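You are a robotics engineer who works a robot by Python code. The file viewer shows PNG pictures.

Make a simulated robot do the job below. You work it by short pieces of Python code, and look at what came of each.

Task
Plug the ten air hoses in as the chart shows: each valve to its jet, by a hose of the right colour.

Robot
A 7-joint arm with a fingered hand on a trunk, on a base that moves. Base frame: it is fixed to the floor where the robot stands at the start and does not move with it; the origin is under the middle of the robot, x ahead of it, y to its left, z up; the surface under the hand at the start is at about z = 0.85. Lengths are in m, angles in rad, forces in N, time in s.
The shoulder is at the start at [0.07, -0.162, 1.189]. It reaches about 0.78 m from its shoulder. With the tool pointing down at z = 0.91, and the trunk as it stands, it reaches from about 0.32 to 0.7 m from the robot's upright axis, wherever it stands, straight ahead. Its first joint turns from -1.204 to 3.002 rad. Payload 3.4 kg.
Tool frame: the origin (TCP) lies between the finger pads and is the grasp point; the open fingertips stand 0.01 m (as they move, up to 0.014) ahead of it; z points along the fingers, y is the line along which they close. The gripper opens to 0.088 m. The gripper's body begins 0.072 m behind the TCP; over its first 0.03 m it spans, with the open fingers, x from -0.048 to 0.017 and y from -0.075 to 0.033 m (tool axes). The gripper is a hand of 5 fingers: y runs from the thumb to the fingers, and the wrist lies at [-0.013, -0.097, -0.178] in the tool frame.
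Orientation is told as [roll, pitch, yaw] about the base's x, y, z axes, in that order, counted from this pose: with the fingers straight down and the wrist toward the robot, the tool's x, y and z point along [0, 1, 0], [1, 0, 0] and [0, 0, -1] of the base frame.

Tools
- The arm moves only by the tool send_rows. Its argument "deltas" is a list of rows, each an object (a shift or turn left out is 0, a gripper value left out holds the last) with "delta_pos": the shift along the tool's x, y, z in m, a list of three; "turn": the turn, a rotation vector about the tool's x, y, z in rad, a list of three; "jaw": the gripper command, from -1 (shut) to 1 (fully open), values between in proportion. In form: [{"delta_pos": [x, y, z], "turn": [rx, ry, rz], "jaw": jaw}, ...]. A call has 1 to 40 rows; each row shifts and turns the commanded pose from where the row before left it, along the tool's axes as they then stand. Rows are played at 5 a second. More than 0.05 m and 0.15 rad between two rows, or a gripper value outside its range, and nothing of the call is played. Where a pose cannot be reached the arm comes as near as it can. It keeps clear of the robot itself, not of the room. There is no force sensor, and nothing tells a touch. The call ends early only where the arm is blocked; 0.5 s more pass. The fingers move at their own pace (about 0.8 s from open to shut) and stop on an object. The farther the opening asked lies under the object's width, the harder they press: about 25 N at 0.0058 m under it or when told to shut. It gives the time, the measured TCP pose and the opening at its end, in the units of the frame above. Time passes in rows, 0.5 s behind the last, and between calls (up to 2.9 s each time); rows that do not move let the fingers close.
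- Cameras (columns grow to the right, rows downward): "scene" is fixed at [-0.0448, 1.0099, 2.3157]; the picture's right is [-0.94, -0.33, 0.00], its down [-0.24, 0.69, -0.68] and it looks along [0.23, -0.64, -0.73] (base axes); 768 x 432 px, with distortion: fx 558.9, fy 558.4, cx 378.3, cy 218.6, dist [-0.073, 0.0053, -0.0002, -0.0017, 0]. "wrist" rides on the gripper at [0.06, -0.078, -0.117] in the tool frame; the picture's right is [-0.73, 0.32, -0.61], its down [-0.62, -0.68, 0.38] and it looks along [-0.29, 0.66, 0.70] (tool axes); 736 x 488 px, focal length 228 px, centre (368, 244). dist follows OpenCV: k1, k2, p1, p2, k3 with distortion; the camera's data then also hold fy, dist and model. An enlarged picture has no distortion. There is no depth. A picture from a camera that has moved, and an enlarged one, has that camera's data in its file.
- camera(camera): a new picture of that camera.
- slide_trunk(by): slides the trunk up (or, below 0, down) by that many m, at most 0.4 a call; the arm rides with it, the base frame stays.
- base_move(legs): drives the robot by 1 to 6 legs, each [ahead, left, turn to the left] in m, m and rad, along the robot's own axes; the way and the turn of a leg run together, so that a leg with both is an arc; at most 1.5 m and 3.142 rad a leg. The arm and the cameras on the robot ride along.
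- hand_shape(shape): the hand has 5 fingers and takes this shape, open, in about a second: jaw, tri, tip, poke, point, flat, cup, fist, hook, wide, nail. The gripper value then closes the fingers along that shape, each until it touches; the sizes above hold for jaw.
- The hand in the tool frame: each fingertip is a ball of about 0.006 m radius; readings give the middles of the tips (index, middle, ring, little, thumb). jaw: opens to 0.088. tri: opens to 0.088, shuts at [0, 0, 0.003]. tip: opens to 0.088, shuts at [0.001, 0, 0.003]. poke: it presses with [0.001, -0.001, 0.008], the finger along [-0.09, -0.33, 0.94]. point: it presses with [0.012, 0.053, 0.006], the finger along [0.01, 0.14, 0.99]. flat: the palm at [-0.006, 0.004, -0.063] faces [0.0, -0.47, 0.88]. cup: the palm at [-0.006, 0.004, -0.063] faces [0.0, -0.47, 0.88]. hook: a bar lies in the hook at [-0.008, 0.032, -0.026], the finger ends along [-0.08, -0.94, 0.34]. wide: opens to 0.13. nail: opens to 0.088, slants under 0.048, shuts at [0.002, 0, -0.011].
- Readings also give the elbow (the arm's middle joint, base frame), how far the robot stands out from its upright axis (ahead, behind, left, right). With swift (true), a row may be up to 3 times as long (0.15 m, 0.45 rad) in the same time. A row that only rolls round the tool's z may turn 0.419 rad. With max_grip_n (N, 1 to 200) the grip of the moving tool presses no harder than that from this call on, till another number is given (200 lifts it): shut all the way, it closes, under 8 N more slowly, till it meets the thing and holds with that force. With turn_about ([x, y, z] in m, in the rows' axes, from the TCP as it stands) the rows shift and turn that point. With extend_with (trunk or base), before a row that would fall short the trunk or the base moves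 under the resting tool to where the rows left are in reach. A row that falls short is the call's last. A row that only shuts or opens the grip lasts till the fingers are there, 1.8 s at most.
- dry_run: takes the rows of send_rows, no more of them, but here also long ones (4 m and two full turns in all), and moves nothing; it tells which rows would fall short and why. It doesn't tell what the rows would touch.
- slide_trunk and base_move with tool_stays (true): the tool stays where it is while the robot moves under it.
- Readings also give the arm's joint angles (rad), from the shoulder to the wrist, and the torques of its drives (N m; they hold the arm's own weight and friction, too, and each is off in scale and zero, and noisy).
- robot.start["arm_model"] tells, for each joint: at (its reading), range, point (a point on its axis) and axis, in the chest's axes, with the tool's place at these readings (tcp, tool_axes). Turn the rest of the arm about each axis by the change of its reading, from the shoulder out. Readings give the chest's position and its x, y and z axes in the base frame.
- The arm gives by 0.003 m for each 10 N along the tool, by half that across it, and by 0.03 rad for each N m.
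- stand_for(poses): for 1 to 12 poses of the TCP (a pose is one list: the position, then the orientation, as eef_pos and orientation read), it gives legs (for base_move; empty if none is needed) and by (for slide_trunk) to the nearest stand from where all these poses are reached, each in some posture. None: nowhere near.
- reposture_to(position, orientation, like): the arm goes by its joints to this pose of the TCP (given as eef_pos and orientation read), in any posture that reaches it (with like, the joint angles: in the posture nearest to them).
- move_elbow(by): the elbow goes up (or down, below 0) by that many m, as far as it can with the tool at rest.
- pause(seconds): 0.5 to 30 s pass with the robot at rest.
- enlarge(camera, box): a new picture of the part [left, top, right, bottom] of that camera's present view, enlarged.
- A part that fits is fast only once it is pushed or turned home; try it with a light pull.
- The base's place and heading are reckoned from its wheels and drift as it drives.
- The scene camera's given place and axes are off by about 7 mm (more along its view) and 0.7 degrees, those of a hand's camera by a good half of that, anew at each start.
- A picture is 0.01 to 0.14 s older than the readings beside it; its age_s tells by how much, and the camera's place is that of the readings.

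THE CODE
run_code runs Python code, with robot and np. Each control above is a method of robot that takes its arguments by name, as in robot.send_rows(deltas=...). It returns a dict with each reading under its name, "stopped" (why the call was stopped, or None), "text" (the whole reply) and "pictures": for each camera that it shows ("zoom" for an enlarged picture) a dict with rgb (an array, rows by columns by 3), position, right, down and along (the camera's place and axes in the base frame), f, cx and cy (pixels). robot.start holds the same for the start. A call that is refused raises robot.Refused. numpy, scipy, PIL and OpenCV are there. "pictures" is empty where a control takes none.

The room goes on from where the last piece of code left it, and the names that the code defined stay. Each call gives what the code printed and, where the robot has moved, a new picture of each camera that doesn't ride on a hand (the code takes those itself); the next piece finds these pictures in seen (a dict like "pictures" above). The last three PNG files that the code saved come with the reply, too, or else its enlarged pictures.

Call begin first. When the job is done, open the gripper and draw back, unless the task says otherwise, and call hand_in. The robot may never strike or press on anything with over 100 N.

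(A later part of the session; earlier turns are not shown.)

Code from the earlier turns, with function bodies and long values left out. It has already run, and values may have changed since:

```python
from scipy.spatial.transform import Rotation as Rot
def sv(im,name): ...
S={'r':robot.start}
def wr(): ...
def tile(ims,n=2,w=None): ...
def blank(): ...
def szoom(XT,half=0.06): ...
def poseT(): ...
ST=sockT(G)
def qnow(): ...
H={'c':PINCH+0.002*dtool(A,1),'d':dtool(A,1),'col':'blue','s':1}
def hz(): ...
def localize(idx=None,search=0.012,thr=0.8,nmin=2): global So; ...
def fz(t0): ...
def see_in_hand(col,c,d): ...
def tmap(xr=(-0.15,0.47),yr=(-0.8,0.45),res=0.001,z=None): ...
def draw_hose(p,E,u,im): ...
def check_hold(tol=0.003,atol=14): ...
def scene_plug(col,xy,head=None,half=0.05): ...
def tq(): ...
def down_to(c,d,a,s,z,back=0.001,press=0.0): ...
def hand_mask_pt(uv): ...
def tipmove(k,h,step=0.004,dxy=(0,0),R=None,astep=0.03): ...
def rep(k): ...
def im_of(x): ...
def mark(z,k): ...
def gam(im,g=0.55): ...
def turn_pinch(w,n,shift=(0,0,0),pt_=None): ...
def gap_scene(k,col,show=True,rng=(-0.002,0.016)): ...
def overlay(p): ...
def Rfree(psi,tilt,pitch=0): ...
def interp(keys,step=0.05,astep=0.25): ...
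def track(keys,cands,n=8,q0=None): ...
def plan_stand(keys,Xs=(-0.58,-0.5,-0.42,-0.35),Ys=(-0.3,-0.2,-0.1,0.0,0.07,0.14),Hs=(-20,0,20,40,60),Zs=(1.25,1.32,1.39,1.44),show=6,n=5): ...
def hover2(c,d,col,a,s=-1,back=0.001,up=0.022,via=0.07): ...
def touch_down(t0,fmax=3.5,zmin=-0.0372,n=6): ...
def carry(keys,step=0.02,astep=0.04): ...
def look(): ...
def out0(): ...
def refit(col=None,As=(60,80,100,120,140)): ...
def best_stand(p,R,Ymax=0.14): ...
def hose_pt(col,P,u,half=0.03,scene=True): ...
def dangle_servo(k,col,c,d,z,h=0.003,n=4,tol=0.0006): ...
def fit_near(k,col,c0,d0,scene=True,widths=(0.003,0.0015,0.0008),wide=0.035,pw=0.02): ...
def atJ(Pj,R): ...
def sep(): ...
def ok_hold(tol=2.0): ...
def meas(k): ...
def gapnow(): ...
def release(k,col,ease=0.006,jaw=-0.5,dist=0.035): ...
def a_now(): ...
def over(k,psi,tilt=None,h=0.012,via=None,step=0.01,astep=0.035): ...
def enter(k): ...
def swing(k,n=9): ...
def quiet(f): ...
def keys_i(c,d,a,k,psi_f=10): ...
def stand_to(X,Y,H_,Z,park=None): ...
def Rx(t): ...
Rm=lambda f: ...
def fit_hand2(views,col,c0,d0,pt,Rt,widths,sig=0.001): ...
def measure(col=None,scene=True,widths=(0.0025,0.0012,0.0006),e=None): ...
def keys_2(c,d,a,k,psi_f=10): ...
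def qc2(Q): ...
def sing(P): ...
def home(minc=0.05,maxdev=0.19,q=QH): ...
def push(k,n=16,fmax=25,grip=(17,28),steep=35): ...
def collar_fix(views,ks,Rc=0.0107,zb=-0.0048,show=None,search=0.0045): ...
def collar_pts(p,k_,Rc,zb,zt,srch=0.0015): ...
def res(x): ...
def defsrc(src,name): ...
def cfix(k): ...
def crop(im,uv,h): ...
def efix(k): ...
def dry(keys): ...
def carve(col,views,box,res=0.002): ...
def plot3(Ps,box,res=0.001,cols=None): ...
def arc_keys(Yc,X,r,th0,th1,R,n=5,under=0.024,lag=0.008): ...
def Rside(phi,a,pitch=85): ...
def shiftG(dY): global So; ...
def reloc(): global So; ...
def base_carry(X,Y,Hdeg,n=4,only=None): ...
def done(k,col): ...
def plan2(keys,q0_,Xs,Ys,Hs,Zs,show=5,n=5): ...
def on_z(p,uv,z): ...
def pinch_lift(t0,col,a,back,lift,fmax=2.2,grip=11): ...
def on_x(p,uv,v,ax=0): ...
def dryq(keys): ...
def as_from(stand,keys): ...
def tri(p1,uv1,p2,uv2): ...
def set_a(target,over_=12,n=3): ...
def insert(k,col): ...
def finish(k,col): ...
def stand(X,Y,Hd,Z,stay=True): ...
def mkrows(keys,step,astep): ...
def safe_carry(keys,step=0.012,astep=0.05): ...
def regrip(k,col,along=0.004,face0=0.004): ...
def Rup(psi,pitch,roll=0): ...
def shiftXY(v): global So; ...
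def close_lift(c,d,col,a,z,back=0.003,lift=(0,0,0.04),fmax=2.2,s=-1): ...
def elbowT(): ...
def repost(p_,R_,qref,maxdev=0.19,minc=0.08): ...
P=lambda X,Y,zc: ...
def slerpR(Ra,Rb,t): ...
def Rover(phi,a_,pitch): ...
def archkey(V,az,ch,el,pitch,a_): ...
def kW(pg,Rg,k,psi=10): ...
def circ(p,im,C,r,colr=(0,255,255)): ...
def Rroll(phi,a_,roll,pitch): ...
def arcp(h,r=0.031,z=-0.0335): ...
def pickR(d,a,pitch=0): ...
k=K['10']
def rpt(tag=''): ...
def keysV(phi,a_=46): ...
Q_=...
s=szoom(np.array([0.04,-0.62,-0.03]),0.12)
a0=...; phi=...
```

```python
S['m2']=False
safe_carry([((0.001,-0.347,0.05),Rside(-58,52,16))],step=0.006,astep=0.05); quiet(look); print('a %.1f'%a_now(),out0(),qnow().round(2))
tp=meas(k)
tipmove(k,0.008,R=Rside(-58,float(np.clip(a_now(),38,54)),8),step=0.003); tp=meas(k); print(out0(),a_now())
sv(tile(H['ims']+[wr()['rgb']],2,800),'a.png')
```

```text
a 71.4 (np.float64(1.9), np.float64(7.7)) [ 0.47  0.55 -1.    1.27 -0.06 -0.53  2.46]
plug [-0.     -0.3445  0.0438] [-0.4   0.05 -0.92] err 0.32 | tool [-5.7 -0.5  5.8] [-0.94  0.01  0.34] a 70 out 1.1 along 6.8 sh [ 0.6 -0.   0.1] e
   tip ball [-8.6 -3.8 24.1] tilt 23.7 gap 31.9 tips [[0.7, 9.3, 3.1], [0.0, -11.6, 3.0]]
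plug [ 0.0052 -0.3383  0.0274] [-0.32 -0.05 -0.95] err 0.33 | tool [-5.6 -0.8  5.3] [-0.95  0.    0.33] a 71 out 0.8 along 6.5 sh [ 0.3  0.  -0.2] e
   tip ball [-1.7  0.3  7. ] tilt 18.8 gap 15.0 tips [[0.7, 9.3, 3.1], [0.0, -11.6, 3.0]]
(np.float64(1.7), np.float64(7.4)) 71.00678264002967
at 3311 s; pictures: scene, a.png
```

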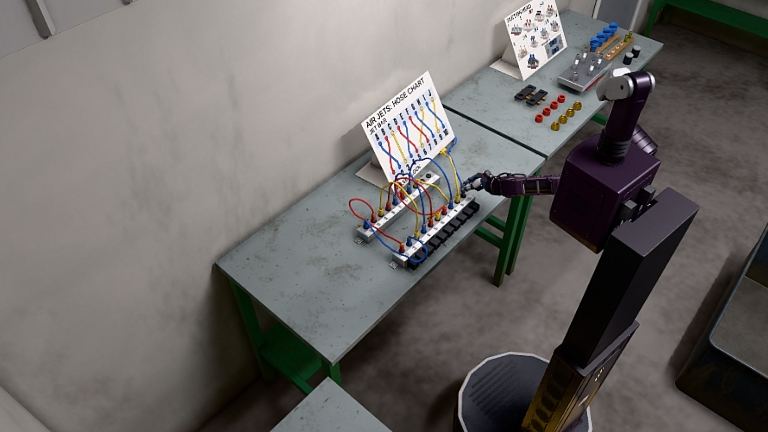

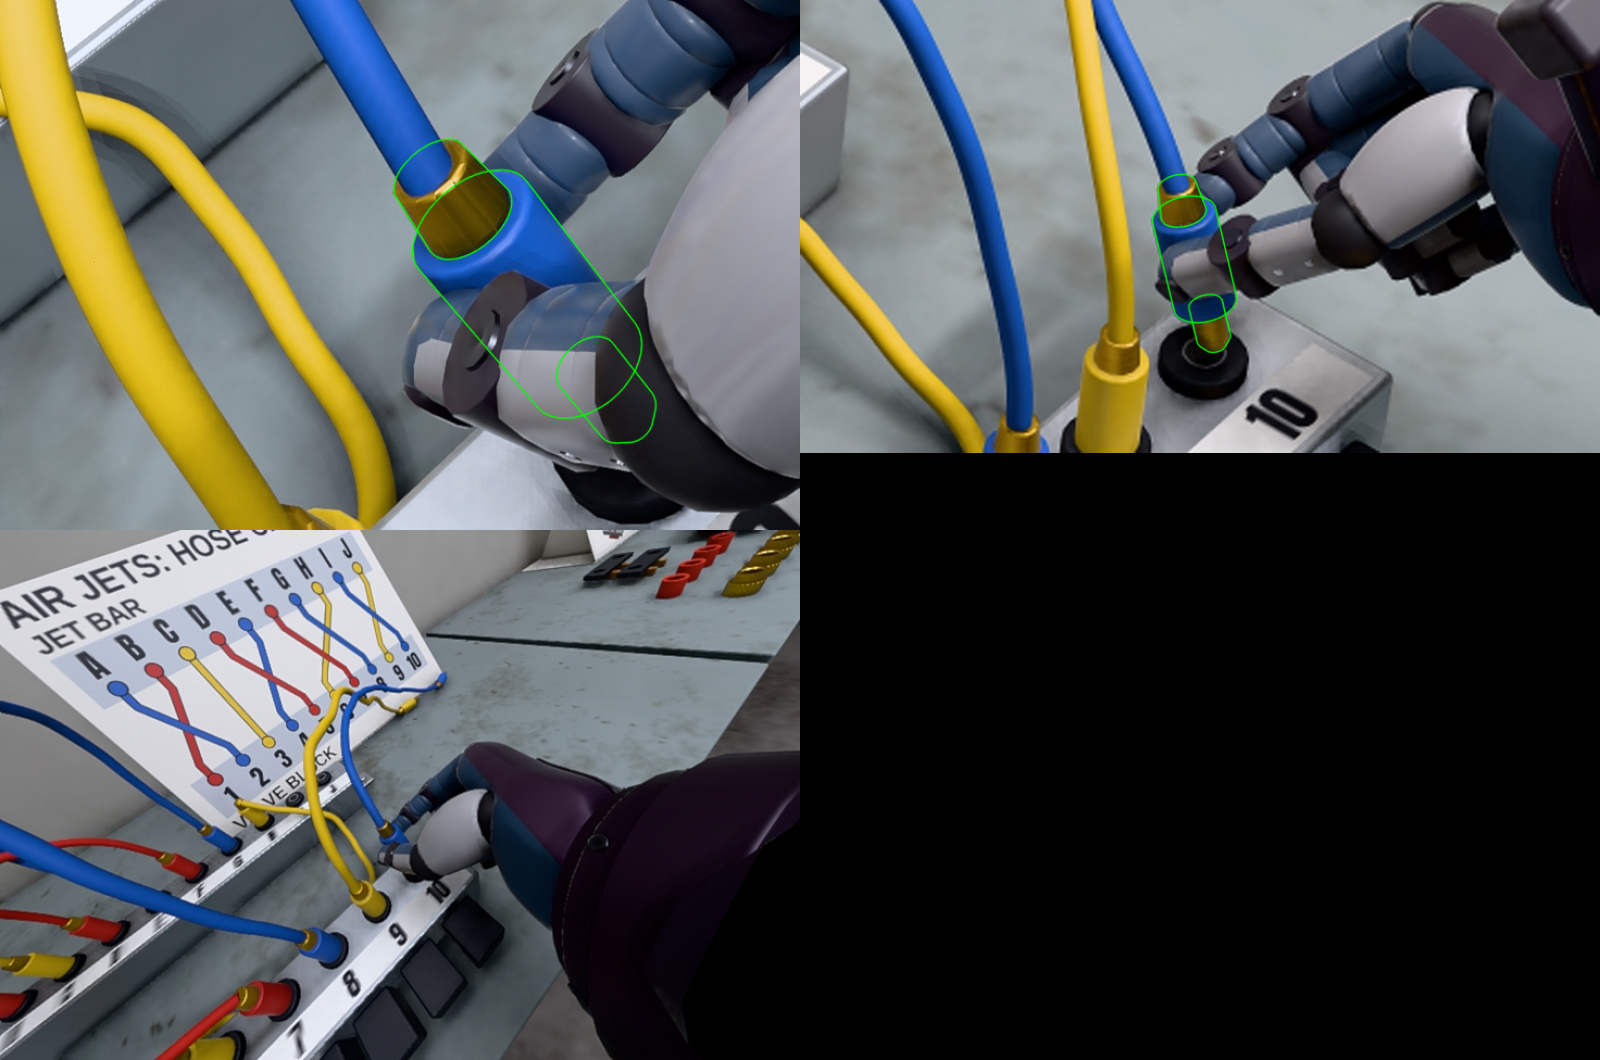

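```python
S['h0']=0.006
tp=enter(k); print(out0(),a_now())
if np.linalg.norm(tp[:2])<0.0025 and tp[2]<0.0025:
    pt,Rt=poseT(); R1=Rside(-50,54,1); ball=H['c']+0.0215*H['d']
    turn_pinch(Rot.from_matrix(R1@Rt.T).as_rotvec(),5,shift=(0,0,-0.0005),pt_=ball); meas(k); print('fz %.1f'%fz(S['t0']))
    try: swing(k)
    except RuntimeError as e: print(e)
print(out0(),a_now(),gapnow()); sv(tile(H['ims'],2,800),'a.png')
```

```text
plug [ 0.0074 -0.3381  0.027 ] [-0.41 -0.02 -0.91] err 0.30 | tool [-5.1 -1.2  5.3] [-0.96 -0.08  0.26] a 75 out 1.3 along 6.0 sh [0.2 0.  0. ] e
   tip ball [-1.4  1.2  7.4] tilt 24.4 gap 15.2 tips [[0.7, 9.3, 3.1], [0.0, -11.6, 3.0]]
plug [ 0.0071 -0.3394  0.0258] [-0.59 -0.18 -0.79] err 0.30 | tool [-5.9 -1.2  3.6] [-1.   -0.04 -0.01] a 90 out 1.2 along 6.2 sh [-0.1 -0.1 -0. ] e
   tip ball [-5.5 -3.6  8.8] tilt 37.8 gap 15.6 tips [[0.7, 9.3, 3.1], [-1.0, -11.8, 2.7]]
plug [ 0.011  -0.3367  0.0244] [-0.67 -0.3  -0.68] err 0.31 | tool [-6.3 -1.1  2.1] [-0.98  0.   -0.18] a 100 out 0.8 along 6.6 sh [-0.3 -0.2  0. ] e
   tip ball [-3.4 -3.5  9.8] tilt 47.0 gap 15.6 tips [[0.7, 9.3, 3.1], [-1.0, -12.9, 2.6]]
plug [ 0.0135 -0.3342  0.0168] [-0.74 -0.35 -0.57] err 0.30 | tool [-5.9 -1.4  1. ] [-0.95 -0.01 -0.32] a 109 out 0.6 along 6.4 sh [-0.1 -0.3  0.1] e
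   tip ball [-2.4 -2.1  4.6] tilt 55.4 gap 9.4 tips [[0.7, 9.3, 3.1], [-1.0, -12.9, 2.6]]
fz -1.1
plug [ 0.014  -0.3349  0.0156] [-0.76 -0.43 -0.49] err 0.29 | tool [-6.3 -1.1  0.3] [-0.91  0.03 -0.41] a 114 out 0.7 along 6.9 sh [-0.2 -0.6  0.3] e
   tip ball [-2.4 -4.4  5. ] tilt 60.6 gap 9.2 tips [[0.7, 9.3, 3.1], [-1.0, -12.9, 2.6]]
fz -0.1
plug [ 0.0148 -0.3333  0.015 ] [-0.79 -0.41 -0.46] err 0.33 | tool [-5.7 -1.8 -0.5] [-0.9   0.   -0.45] a 116 out -0.0 along 6.7 sh [-0.2 -0.8  0. ] e
   tip ball [-2.1 -2.6  5.2] tilt 62.9 gap 9.1 tips [[0.7, 9.3, 3.1], [-1.0, -12.9, 2.6]]
fz -0.4
plug [ 0.0161 -0.3329  0.013 ] [-0.8  -0.43 -0.41] err 0.32 | tool [-5.9 -1.4 -0.3] [-0.87  0.   -0.49] a 119 out 0.6 along 6.8 sh [-0.2 -0.4  0.1] e
   tip ball [-1.1 -2.5  4.1] tilt 65.5 gap 7.6 tips [[0.7, 9.3, 3.1], [-1.0, -12.9, 2.6]]
fz -0.5
plug [ 0.0171 -0.3318  0.0118] [-0.81 -0.44 -0.38] err 0.31 | tool [-6.  -1.5 -0.8] [-0.86  0.   -0.52] a 121 out 0.5 along 7.1 sh [-0.4 -0.5  0. ] e
   tip ball [-0.3 -1.7  3.6] tilt 67.6 gap 6.8 tips [[0.7, 9.3, 3.1], [-1.0, -12.9, 2.6]]
fz -0.9
(np.float64(2.9), np.float64(6.9)) 121.23682315114344
(np.float64(2.9), np.float64(6.9)) 121.23682315114344 0.006840015819157517
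at 3343 s; pictures: scene, a.png
```

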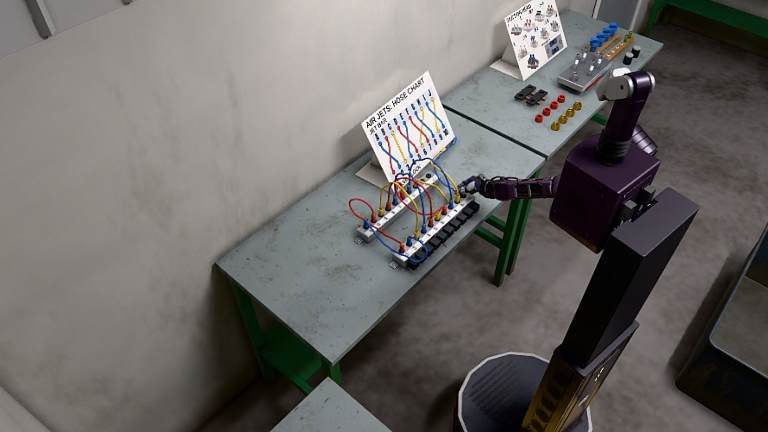

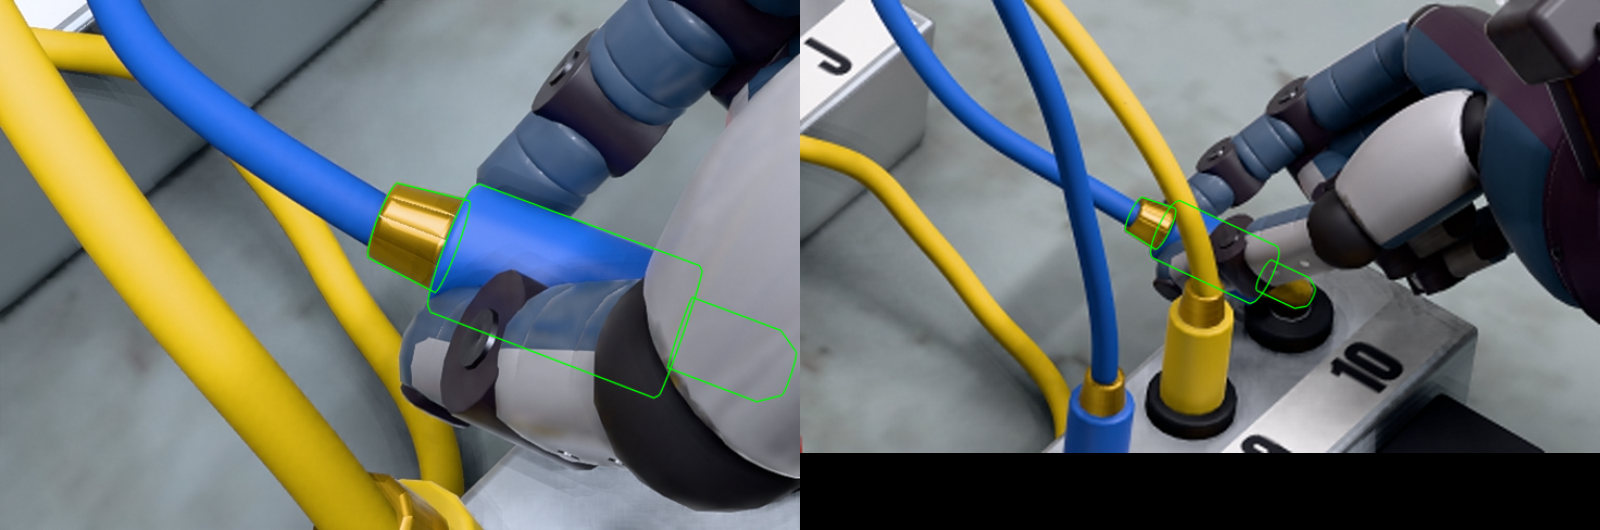

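```python
pt,Rt=poseT(); safe_carry([(pt+[-0.005,-0.005,0.025],None)],step=0.006); print(sep())
m=tmap(xr=(-0.12,0.30),yr=(-0.78,-0.2),res=0.0007); sv(m,'m.png')
sv(tile([wr()['rgb'],szoom(np.array([0.1,-0.45,0.02]),0.15)['rgb']],2,800),'a.png')
```

```text
0.022270608433538584
at 3345 s; pictures: scene, m.png, a.png
```

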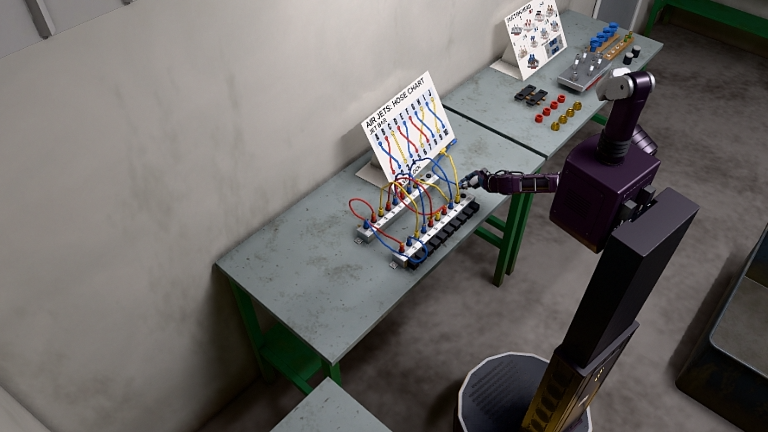

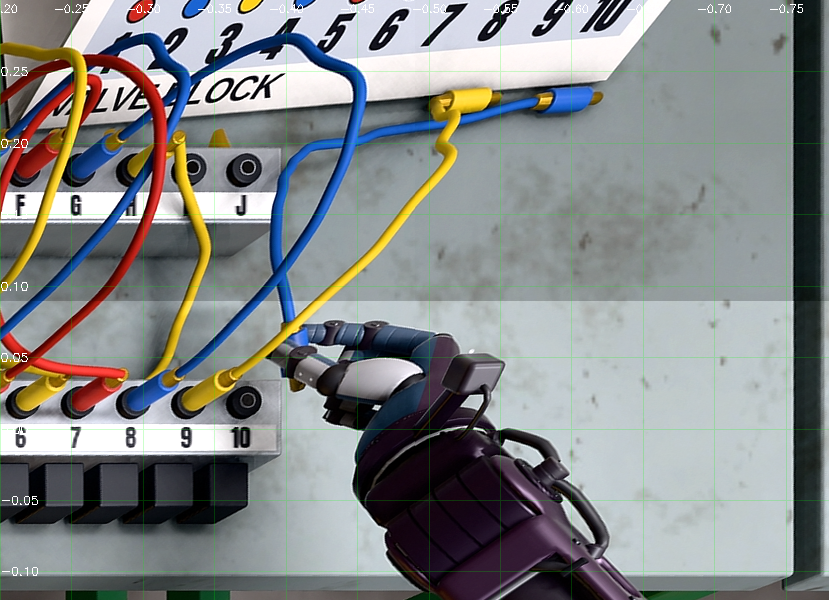

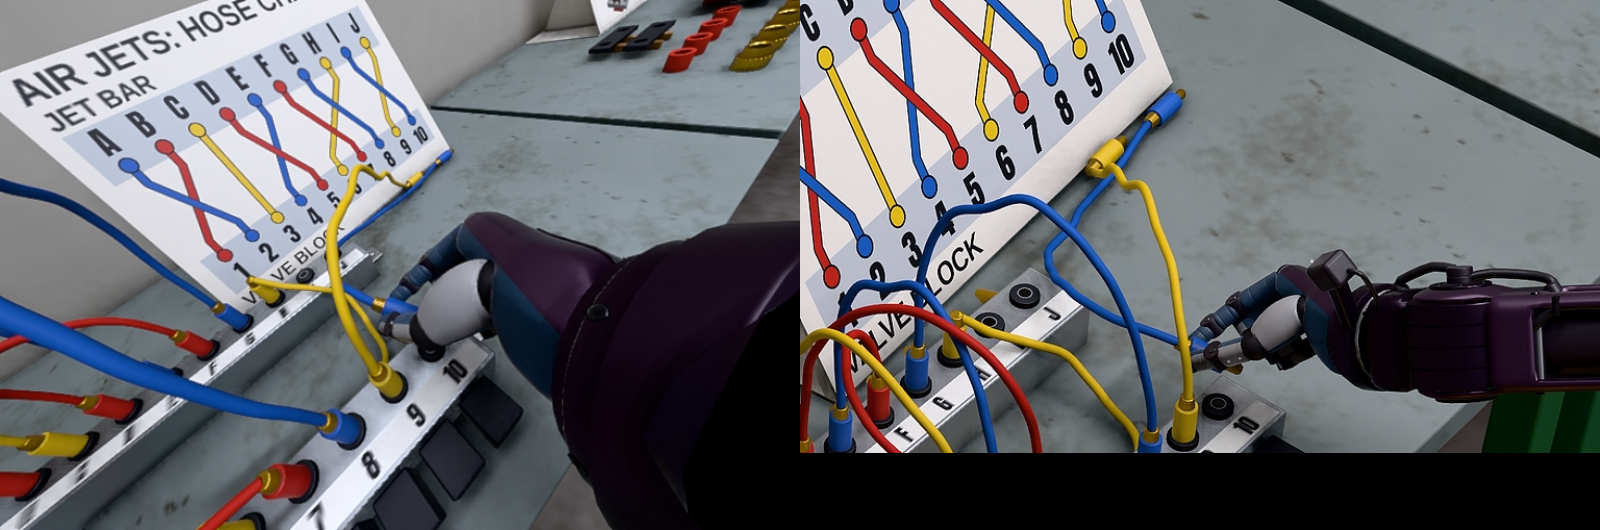

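```python
kk=[([0.005,-0.39,0.05],Rroll(195,121,-25,78)),([-0.02,-0.45,0.05],Rroll(182,118,-55,85)),([-0.06,-0.48,0.07],Rroll(170,105,-85,90)),([-0.08,-0.48,0.12],Rroll(165,92,-90,92))]
print(dryq(kk)); safe_carry(kk,step=0.008,astep=0.04); rpt()
if sep()>0.018: refit(As=(75,90,105,120)); print(out0(),a_now())
sv(tile([hz()['rgb'],wr()['rgb'],szoom(np.array([0.08,-0.5,0.03]),0.18)['rgb']],2,800),'a.png')
```

```text
(False, 'would fall short: row 6, 7 (row 6: the arm is stretched; short by 0.019 m and 0.192 rad; the last pose is in reach with the trunk moved by -0.15 m; wi')
Traceback (most recent call last):
  File "code524", line 2, in <module>
    print(dryq(kk)); safe_carry(kk,step=0.008,astep=0.04); rpt()
                     ~~~~~~~~~~^^^^^^^^^^^^^^^^^^^^^^^^^^
  File "code268", line 10, in safe_carry
    if 'every row is in reach' not in t: raise RuntimeError('part %d: '%(i//40)+t[:250])
                                         ^^^^^^^^^^^^^^^^^^^^^^^^^^^^^^^^^^^^^^^^^^^^^^^
RuntimeError: part 0: would fall short: row 34, 36, 37 (row 34: the arm is stretched; short by 0.003 m and 0.035 rad; the last pose is in reach with the trunk moved by -0.15 m; with extend_with the robot looks for a place from which the rows are in reach)
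fingertips at th
at 3345 s; pictures: scene
```

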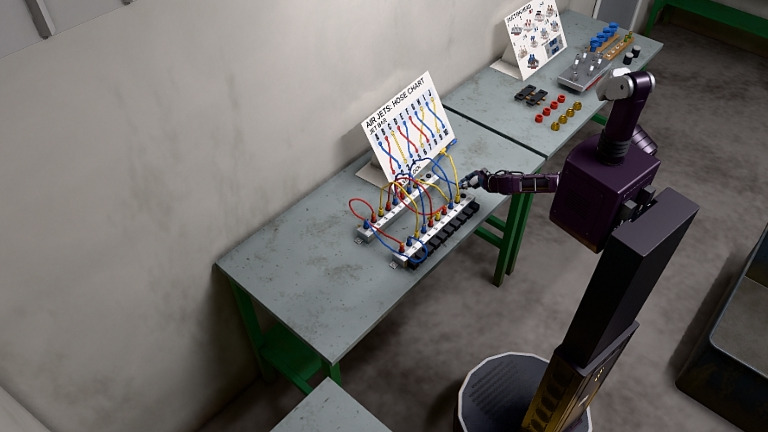

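```python
import inspect
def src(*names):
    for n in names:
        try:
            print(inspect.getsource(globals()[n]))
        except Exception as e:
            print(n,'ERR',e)
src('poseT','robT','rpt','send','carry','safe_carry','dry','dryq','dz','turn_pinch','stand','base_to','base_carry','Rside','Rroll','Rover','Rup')
blank()
```

```text
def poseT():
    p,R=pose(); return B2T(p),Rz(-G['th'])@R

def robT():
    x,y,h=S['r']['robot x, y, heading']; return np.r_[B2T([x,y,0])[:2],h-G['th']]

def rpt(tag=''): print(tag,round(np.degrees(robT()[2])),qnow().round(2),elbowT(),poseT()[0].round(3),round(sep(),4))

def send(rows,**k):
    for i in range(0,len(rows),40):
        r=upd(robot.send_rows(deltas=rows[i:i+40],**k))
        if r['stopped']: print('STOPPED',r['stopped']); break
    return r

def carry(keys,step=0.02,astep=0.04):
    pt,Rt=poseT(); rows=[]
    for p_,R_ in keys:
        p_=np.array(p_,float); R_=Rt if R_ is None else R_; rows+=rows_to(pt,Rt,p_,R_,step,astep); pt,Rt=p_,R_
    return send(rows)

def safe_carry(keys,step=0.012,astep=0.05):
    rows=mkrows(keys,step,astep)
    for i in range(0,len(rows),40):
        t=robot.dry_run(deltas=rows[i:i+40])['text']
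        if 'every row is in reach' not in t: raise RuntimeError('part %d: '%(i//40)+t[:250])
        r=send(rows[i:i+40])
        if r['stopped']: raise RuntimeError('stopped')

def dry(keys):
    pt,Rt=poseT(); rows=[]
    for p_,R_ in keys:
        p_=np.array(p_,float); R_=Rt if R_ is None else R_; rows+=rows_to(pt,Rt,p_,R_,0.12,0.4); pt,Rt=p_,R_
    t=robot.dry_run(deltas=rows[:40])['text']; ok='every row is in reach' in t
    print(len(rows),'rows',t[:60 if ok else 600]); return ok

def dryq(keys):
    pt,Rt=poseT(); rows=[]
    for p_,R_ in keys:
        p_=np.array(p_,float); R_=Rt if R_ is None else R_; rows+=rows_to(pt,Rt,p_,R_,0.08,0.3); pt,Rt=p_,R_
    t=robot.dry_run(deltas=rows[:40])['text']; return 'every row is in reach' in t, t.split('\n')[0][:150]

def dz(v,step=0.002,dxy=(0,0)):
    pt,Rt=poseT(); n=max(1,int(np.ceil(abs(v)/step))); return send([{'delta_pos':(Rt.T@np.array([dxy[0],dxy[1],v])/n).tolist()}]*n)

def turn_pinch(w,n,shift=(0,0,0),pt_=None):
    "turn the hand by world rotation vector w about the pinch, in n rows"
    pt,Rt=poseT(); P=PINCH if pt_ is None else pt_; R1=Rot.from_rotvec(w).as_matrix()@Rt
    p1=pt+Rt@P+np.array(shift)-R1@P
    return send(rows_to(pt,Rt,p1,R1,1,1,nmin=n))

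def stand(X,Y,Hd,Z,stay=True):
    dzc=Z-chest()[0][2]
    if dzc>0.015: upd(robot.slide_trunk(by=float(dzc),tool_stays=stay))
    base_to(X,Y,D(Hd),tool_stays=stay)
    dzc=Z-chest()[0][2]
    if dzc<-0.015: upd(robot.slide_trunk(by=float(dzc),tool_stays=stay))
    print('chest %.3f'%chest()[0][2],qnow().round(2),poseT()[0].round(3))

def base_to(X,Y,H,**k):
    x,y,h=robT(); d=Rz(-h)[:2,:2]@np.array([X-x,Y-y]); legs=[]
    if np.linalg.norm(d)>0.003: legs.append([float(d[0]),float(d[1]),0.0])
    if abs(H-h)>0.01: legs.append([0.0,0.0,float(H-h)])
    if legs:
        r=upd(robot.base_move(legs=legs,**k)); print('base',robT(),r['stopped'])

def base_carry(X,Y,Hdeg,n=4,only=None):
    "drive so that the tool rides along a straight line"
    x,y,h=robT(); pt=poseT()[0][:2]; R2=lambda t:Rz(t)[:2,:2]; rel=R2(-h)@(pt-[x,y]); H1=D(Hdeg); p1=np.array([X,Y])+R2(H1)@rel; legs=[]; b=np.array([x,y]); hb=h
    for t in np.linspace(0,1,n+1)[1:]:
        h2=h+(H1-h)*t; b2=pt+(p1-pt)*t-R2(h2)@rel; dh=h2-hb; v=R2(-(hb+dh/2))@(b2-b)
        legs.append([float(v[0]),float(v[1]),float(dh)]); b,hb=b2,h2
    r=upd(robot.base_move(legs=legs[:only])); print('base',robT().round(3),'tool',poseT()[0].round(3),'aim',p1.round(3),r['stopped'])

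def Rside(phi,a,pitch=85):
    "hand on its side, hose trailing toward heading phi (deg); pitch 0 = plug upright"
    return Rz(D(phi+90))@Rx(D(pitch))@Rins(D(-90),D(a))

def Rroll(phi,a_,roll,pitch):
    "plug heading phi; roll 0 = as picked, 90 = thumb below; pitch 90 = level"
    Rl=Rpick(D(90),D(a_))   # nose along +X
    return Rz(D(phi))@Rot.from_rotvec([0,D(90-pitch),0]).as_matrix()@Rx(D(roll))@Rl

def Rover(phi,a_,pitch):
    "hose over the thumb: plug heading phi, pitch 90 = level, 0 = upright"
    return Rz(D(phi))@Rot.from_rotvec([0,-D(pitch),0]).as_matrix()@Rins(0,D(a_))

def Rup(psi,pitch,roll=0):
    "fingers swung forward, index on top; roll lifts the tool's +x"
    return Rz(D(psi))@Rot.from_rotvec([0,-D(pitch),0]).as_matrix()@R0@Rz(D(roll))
at 3345 s; pictures: n.png
```

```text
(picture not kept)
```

```python
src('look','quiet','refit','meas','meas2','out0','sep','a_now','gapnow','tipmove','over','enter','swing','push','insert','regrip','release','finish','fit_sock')
blank()
```

```text
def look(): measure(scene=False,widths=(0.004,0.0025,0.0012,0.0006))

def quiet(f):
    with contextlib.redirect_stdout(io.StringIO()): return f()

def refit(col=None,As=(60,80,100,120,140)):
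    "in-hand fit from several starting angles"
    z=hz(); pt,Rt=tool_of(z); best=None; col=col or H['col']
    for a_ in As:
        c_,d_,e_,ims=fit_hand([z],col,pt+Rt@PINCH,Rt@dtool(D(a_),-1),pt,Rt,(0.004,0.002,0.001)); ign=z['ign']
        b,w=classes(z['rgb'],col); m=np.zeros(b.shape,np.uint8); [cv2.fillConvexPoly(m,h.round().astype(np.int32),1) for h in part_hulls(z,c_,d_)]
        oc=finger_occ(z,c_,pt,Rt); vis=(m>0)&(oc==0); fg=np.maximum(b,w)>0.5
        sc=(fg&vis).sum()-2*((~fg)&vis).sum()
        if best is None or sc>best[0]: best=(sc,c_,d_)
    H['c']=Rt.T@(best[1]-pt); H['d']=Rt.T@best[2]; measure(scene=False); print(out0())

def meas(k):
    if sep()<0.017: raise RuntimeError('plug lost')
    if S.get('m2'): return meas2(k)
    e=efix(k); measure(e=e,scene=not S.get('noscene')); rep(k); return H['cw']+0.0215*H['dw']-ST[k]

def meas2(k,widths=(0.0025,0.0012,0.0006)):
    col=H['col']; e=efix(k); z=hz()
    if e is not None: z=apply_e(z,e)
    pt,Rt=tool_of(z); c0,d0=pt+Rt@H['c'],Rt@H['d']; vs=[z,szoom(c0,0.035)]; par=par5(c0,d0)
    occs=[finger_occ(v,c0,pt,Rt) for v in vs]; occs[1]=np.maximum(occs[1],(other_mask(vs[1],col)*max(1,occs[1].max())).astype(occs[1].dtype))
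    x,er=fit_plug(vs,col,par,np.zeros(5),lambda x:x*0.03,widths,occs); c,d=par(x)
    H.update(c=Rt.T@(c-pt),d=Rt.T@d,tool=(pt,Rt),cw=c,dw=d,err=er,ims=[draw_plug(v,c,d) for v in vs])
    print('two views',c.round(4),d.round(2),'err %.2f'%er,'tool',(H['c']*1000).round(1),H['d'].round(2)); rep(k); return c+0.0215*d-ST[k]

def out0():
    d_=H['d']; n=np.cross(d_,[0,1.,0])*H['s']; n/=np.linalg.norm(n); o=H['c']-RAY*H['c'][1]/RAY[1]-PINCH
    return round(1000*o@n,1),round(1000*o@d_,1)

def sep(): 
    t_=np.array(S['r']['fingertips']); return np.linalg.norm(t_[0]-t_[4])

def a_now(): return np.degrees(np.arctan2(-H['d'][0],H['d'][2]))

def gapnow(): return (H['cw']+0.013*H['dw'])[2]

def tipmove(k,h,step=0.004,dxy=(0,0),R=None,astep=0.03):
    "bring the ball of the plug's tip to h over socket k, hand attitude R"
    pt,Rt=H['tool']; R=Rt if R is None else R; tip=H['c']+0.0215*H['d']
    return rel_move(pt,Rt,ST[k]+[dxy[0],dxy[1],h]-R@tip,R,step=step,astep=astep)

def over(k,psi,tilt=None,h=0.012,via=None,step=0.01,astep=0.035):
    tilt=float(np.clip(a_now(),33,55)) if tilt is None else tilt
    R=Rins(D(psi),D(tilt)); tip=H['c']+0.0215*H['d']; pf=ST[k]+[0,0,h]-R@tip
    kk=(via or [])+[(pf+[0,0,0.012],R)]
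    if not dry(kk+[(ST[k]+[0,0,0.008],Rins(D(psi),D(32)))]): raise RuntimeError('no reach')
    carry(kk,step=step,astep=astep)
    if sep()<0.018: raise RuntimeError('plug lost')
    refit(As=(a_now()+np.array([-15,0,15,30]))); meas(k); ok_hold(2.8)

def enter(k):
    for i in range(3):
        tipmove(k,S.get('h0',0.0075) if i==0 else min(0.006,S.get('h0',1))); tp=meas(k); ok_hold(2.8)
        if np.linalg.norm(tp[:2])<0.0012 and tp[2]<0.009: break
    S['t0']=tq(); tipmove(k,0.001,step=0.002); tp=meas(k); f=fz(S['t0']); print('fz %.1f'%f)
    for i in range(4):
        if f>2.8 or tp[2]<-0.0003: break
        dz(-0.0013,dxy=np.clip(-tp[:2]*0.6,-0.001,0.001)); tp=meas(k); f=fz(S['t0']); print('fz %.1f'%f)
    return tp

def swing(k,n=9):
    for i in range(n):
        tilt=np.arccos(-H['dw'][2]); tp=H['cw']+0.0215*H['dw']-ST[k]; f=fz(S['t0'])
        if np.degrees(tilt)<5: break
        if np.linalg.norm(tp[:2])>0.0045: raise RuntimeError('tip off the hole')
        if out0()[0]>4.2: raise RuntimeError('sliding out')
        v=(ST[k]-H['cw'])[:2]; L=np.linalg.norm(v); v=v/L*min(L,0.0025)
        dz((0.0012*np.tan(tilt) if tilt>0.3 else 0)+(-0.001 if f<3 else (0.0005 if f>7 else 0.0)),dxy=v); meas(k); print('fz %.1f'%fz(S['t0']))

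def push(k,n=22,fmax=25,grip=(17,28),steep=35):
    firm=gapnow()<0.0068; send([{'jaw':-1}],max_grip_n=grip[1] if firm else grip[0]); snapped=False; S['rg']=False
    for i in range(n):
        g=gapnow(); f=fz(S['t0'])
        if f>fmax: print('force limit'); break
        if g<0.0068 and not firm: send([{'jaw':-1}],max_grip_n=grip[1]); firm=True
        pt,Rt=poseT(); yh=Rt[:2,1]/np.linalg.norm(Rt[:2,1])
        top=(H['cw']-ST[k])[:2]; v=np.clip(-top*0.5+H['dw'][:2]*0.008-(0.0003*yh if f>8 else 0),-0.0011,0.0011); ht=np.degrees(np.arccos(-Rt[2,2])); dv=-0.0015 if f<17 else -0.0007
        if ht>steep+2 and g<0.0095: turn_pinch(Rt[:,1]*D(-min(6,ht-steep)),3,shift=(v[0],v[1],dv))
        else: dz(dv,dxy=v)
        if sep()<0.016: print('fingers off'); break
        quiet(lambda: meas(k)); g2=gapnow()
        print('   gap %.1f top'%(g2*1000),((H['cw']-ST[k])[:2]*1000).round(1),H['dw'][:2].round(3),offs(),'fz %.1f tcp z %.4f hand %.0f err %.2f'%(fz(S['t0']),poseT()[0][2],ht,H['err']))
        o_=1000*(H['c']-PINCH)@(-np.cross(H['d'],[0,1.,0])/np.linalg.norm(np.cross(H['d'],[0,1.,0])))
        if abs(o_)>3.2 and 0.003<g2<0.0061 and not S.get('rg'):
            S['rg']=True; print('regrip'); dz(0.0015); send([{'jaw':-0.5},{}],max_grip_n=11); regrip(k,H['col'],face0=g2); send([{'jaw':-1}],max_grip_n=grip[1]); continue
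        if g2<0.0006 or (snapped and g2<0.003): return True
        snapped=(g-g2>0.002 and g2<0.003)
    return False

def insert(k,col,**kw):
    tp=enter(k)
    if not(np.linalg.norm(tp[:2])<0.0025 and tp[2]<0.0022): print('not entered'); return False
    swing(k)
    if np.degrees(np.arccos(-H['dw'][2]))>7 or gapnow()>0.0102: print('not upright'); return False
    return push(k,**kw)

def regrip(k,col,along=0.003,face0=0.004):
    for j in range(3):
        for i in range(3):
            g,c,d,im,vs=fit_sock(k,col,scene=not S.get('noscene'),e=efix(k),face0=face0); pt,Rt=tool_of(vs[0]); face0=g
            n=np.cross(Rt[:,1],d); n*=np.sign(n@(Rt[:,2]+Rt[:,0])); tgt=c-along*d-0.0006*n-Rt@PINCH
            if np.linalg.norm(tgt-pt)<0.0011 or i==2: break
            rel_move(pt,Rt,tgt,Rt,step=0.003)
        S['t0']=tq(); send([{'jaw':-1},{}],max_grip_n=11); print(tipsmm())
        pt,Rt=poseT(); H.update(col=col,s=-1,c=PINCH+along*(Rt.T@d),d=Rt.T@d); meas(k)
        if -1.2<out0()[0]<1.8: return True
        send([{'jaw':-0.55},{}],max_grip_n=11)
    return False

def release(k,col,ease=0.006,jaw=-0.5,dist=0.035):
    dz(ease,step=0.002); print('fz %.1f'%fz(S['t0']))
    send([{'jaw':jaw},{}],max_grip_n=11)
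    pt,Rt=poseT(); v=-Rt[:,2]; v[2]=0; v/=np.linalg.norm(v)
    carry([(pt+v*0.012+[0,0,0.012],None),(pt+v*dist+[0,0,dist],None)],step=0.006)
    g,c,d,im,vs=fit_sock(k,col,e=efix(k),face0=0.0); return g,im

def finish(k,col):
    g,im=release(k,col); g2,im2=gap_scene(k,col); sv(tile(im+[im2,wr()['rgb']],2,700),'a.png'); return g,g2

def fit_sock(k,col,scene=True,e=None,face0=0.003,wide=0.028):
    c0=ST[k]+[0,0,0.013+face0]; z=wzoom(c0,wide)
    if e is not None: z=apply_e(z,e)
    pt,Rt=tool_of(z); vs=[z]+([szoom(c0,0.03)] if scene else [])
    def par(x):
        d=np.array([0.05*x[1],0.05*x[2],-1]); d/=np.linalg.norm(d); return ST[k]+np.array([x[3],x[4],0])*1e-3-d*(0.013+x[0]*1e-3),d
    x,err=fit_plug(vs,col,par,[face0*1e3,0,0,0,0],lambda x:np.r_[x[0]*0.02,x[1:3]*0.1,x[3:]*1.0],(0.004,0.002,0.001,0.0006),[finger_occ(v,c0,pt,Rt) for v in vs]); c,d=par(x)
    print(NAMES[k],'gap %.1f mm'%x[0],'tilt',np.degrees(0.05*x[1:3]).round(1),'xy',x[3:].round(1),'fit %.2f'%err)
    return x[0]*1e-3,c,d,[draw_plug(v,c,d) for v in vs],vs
at 3345 s; pictures: n.png
```

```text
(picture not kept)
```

```python
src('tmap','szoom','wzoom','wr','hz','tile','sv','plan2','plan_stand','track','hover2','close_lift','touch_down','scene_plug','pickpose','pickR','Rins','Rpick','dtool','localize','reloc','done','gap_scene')
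rpt()
sc=robot.camera(camera='scene')['pictures']['scene']['rgb']
z=szoom(np.array([0.1,-0.45,0.0]),0.32)
sv(tile([z['rgb'],wr()['rgb']],2,900),'a.png')
```

```text
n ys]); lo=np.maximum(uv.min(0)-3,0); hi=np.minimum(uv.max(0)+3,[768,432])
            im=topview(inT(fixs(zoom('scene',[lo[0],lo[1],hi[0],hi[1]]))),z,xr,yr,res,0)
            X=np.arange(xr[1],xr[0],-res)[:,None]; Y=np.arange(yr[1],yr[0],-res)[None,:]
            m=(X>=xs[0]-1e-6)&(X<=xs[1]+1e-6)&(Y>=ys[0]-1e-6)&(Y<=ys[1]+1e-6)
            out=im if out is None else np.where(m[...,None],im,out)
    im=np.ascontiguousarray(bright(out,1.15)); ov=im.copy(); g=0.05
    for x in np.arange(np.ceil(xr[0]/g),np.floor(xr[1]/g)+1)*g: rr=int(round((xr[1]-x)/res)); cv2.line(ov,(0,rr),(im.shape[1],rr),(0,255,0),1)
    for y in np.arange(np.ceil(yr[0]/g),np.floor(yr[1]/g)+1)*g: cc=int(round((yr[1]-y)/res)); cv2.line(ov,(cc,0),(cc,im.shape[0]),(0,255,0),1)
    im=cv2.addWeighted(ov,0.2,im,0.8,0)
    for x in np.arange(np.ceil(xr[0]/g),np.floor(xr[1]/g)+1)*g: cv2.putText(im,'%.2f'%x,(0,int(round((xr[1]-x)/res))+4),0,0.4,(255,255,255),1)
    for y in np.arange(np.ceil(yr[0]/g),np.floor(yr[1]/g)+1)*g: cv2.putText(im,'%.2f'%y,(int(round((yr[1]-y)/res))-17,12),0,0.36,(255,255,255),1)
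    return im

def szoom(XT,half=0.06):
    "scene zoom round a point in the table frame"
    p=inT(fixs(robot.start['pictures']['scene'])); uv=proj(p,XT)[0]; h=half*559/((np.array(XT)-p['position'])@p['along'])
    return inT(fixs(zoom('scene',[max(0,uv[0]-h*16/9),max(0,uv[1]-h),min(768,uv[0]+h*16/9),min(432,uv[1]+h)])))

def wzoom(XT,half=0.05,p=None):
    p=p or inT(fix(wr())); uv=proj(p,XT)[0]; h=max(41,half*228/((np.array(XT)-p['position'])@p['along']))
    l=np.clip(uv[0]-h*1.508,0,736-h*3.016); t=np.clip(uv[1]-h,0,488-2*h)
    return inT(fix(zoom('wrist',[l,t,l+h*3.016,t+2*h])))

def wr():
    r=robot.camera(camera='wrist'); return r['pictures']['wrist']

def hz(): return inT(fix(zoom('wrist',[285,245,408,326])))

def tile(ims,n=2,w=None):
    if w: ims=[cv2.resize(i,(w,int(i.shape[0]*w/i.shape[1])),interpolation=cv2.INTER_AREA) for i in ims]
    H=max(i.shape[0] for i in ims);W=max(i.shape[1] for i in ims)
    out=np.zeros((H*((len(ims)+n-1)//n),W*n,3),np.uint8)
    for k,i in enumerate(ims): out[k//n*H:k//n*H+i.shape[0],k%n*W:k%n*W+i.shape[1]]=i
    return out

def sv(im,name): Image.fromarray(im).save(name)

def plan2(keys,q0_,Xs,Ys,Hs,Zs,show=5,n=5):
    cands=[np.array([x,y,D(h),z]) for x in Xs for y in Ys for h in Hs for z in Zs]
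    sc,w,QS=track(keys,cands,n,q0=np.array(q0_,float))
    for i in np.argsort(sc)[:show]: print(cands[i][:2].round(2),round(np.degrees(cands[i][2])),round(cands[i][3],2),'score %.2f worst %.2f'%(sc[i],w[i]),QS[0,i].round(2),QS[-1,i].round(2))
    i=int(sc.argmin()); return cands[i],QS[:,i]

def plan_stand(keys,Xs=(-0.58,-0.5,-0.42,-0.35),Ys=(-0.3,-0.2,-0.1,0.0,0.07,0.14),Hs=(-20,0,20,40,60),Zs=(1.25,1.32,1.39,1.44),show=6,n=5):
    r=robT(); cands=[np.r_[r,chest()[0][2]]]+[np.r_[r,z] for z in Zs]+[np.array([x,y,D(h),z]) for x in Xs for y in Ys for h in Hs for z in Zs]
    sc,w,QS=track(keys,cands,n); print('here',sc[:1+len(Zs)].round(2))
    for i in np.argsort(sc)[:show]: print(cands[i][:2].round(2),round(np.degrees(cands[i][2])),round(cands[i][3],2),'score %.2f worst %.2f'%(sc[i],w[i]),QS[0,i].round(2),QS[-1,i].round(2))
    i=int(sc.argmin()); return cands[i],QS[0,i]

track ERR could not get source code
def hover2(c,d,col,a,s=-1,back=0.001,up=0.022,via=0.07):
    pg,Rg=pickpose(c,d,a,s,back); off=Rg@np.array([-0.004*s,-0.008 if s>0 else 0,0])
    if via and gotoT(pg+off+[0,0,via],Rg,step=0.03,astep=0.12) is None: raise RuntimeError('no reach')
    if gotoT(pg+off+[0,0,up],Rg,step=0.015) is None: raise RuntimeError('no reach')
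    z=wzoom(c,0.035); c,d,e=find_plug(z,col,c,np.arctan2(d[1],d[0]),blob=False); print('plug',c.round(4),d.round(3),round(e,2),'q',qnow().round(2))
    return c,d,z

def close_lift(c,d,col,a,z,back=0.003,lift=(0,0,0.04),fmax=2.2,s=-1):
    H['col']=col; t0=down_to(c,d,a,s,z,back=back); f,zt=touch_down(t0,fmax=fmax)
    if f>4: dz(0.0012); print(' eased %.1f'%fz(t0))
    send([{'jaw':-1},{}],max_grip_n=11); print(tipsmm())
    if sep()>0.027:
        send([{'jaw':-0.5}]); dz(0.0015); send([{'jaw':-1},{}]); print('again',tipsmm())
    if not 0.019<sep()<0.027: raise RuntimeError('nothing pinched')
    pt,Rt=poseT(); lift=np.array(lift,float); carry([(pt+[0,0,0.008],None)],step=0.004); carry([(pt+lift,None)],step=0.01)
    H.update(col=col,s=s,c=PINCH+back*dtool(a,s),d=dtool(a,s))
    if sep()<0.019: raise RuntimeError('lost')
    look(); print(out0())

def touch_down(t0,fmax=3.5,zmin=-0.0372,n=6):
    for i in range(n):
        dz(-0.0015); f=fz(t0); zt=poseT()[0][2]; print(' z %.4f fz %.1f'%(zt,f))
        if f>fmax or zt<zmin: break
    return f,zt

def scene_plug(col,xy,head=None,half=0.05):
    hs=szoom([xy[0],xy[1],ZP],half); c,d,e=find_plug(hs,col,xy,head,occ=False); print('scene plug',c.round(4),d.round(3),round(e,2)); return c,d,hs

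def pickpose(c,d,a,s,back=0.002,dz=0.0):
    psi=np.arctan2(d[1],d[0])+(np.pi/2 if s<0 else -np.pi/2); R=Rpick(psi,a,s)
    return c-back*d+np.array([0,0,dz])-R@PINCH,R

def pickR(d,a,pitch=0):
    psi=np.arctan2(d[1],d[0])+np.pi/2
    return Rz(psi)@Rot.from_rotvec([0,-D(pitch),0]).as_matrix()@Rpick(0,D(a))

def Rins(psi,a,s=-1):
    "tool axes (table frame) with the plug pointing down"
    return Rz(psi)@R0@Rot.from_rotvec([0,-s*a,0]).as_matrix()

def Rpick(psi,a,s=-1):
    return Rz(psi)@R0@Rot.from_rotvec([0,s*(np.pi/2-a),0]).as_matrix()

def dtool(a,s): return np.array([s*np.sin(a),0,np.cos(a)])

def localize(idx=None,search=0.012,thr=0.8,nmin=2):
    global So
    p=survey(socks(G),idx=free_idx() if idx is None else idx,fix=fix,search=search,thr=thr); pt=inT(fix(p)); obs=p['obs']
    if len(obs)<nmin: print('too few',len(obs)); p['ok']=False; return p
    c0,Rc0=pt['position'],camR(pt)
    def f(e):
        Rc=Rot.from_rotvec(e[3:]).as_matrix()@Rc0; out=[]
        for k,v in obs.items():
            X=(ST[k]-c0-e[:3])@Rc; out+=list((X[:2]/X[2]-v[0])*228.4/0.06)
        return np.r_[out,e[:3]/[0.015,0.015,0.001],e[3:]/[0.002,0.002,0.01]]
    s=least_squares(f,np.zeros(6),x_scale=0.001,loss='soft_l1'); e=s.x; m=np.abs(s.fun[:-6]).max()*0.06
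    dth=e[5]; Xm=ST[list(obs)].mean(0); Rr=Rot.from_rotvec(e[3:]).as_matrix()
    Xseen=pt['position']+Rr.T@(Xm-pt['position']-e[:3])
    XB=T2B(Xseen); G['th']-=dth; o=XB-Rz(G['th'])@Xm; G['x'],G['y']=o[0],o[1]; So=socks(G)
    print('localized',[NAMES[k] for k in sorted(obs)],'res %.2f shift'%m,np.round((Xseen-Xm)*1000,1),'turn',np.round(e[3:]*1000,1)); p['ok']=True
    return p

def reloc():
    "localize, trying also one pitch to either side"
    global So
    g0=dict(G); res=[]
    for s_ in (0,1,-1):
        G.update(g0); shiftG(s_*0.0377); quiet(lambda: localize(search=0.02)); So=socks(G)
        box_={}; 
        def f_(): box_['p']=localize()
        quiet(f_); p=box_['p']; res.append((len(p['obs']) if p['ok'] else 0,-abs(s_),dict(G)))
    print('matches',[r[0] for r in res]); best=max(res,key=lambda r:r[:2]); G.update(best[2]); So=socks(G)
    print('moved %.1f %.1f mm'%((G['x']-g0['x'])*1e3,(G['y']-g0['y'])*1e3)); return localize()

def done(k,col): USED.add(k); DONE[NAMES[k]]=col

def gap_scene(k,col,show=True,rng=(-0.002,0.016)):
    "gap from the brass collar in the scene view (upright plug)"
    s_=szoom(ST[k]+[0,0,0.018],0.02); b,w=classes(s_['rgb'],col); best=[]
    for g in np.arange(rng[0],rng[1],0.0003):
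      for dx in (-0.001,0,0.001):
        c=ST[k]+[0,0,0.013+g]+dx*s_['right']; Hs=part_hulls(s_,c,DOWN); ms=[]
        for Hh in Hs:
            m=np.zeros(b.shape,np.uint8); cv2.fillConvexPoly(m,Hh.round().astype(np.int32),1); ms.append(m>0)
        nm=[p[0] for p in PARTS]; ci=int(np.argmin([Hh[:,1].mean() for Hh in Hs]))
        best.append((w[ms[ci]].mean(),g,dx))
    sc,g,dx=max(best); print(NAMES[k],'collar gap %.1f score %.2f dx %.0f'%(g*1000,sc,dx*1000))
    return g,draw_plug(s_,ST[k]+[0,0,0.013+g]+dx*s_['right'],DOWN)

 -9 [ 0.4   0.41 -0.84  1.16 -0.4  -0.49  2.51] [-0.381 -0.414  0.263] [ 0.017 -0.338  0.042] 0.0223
at 3345 s; pictures: a.png
```

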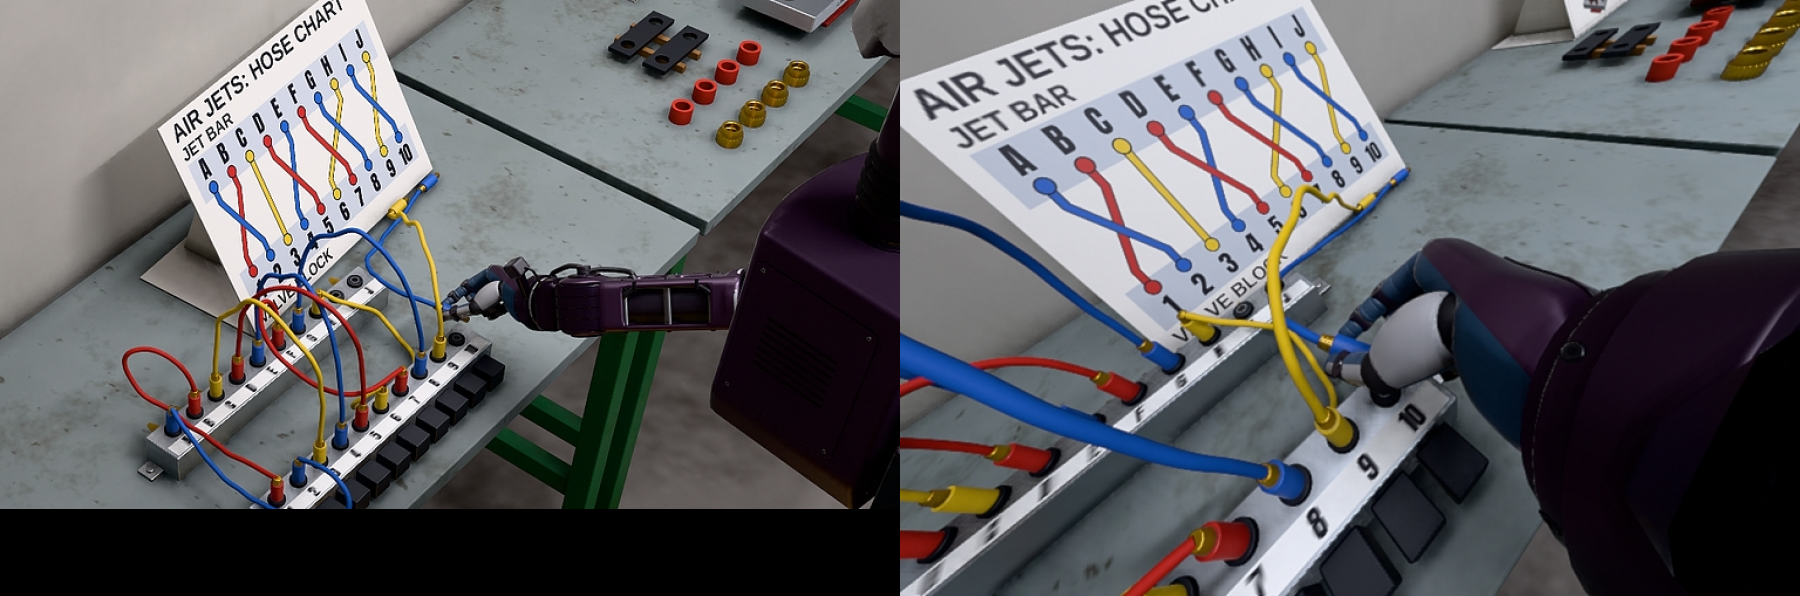

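```python
keys=[([0.005,-0.39,0.05],Rroll(195,121,-25,78)),([-0.02,-0.45,0.05],Rroll(182,118,-55,85)),([-0.06,-0.48,0.07],Rroll(170,105,-85,90)),([-0.08,-0.48,0.12],Rroll(165,92,-90,92))]
pt,Rt=poseT(); print(Rt.round(2), (Rt@H['d']).round(2))
for p_,R_ in keys: print(p_,'z',R_[:,2].round(2),'y',R_[:,1].round(2),'wrist',(np.array(p_)+R_@[-0.013,-0.097,-0.178]).round(3))
b,Q=plan2([(pt,Rt)]+keys,qnow(),(-0.62,-0.57,-0.52),(-0.42,-0.35,-0.28,-0.2),(-10,0,10),(1.34,1.39,1.42))
blank()
```

```text
[[ 0.56  0.52  0.64]
 [ 0.21 -0.84  0.49]
 [ 0.8  -0.14 -0.58]] [-0.81 -0.44 -0.38]
[0.005, -0.39, 0.05] z [ 0.55  0.52 -0.65] y [ 0.32 -0.85 -0.41] wrist [-0.134 -0.4    0.198]
[-0.02, -0.45, 0.05] z [ 0.49  0.74 -0.46] y [ 0.09 -0.57 -0.82] wrist [-0.127 -0.522  0.207]
[-0.06, -0.48, 0.07] z [ 0.42  0.9  -0.08] y [-0.02 -0.09 -1.  ] wrist [-0.145 -0.627  0.181]
[-0.08, -0.48, 0.12] z [ 0.29  0.96 -0.  ] y [-0.03  0.01 -1.  ] wrist [-0.141 -0.647  0.218]
[-0.57 -0.28] 0 1.39 score 1.33 worst 0.74 [ 0.4   0.23 -0.81  1.25 -0.49 -0.82  2.53] [ 0.49  0.88 -0.78  1.23  2.05 -1.02  1.59]
[-0.52 -0.28] 0 1.42 score 1.38 worst 0.84 [ 0.25  0.24 -0.79  1.32 -0.63 -0.81  2.6 ] [ 0.3   0.93 -0.73  1.34  2.07 -0.93  1.52]
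[-0.57 -0.28] 0 1.42 score 1.42 worst 0.88 [ 0.39  0.17 -0.78  1.08 -0.6  -0.71  2.61] [ 0.5   0.82 -0.83  1.1   2.09 -1.02  1.48]
[-0.57 -0.28] 10 1.42 score 1.47 worst 0.92 [ 0.29  0.33 -0.68  1.23 -0.57 -0.78  2.66] [ 0.22  0.98 -0.6   1.19  2.18 -0.97  1.44]
[-0.57 -0.28] 10 1.39 score 1.49 worst 0.85 [ 0.29  0.39 -0.71  1.38 -0.47 -0.88  2.59] [ 0.17  1.03 -0.52  1.31  2.15 -0.96  1.54]
at 3345 s; pictures: n.png
```

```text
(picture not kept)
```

```python
stand(-0.57,-0.28,0,1.39); rpt()
safe_carry(keys[:2],step=0.01,astep=0.05); rpt(); look(); print(a_now(),out0())
z=szoom(np.array([0.1,-0.48,0.0]),0.25)
sv(tile([z['rgb'],wr()['rgb']]+H['ims'],2,800),'a.png')
```

```text
base [-0.5754 -0.2773  0.0025] None
chest 1.392 [ 0.39  0.2  -0.76  1.22 -0.52 -0.8   2.49] [ 0.017 -0.334  0.041]
 0 [ 0.39  0.2  -0.76  1.22 -0.52 -0.8   2.49] [-0.368 -0.478  0.219] [ 0.017 -0.334  0.041] 0.0223
 0 [ 0.37  0.51 -0.46  1.36  0.73 -1.    2.13] [-0.379 -0.578  0.245] [-0.017 -0.45   0.051] 0.0223
plug [-0.0231 -0.4487  0.052 ] [-0.98 -0.2   0.03] err 0.22 | tool [-5.4 -1.6 -1.9] [-0.77  0.   -0.64] a 129 out 0.2 along 7.2 sh [0. 0. 0.] 
129.4994057052734 (np.float64(2.8), np.float64(6.7))
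at 3356 s; pictures: scene, a.png
```

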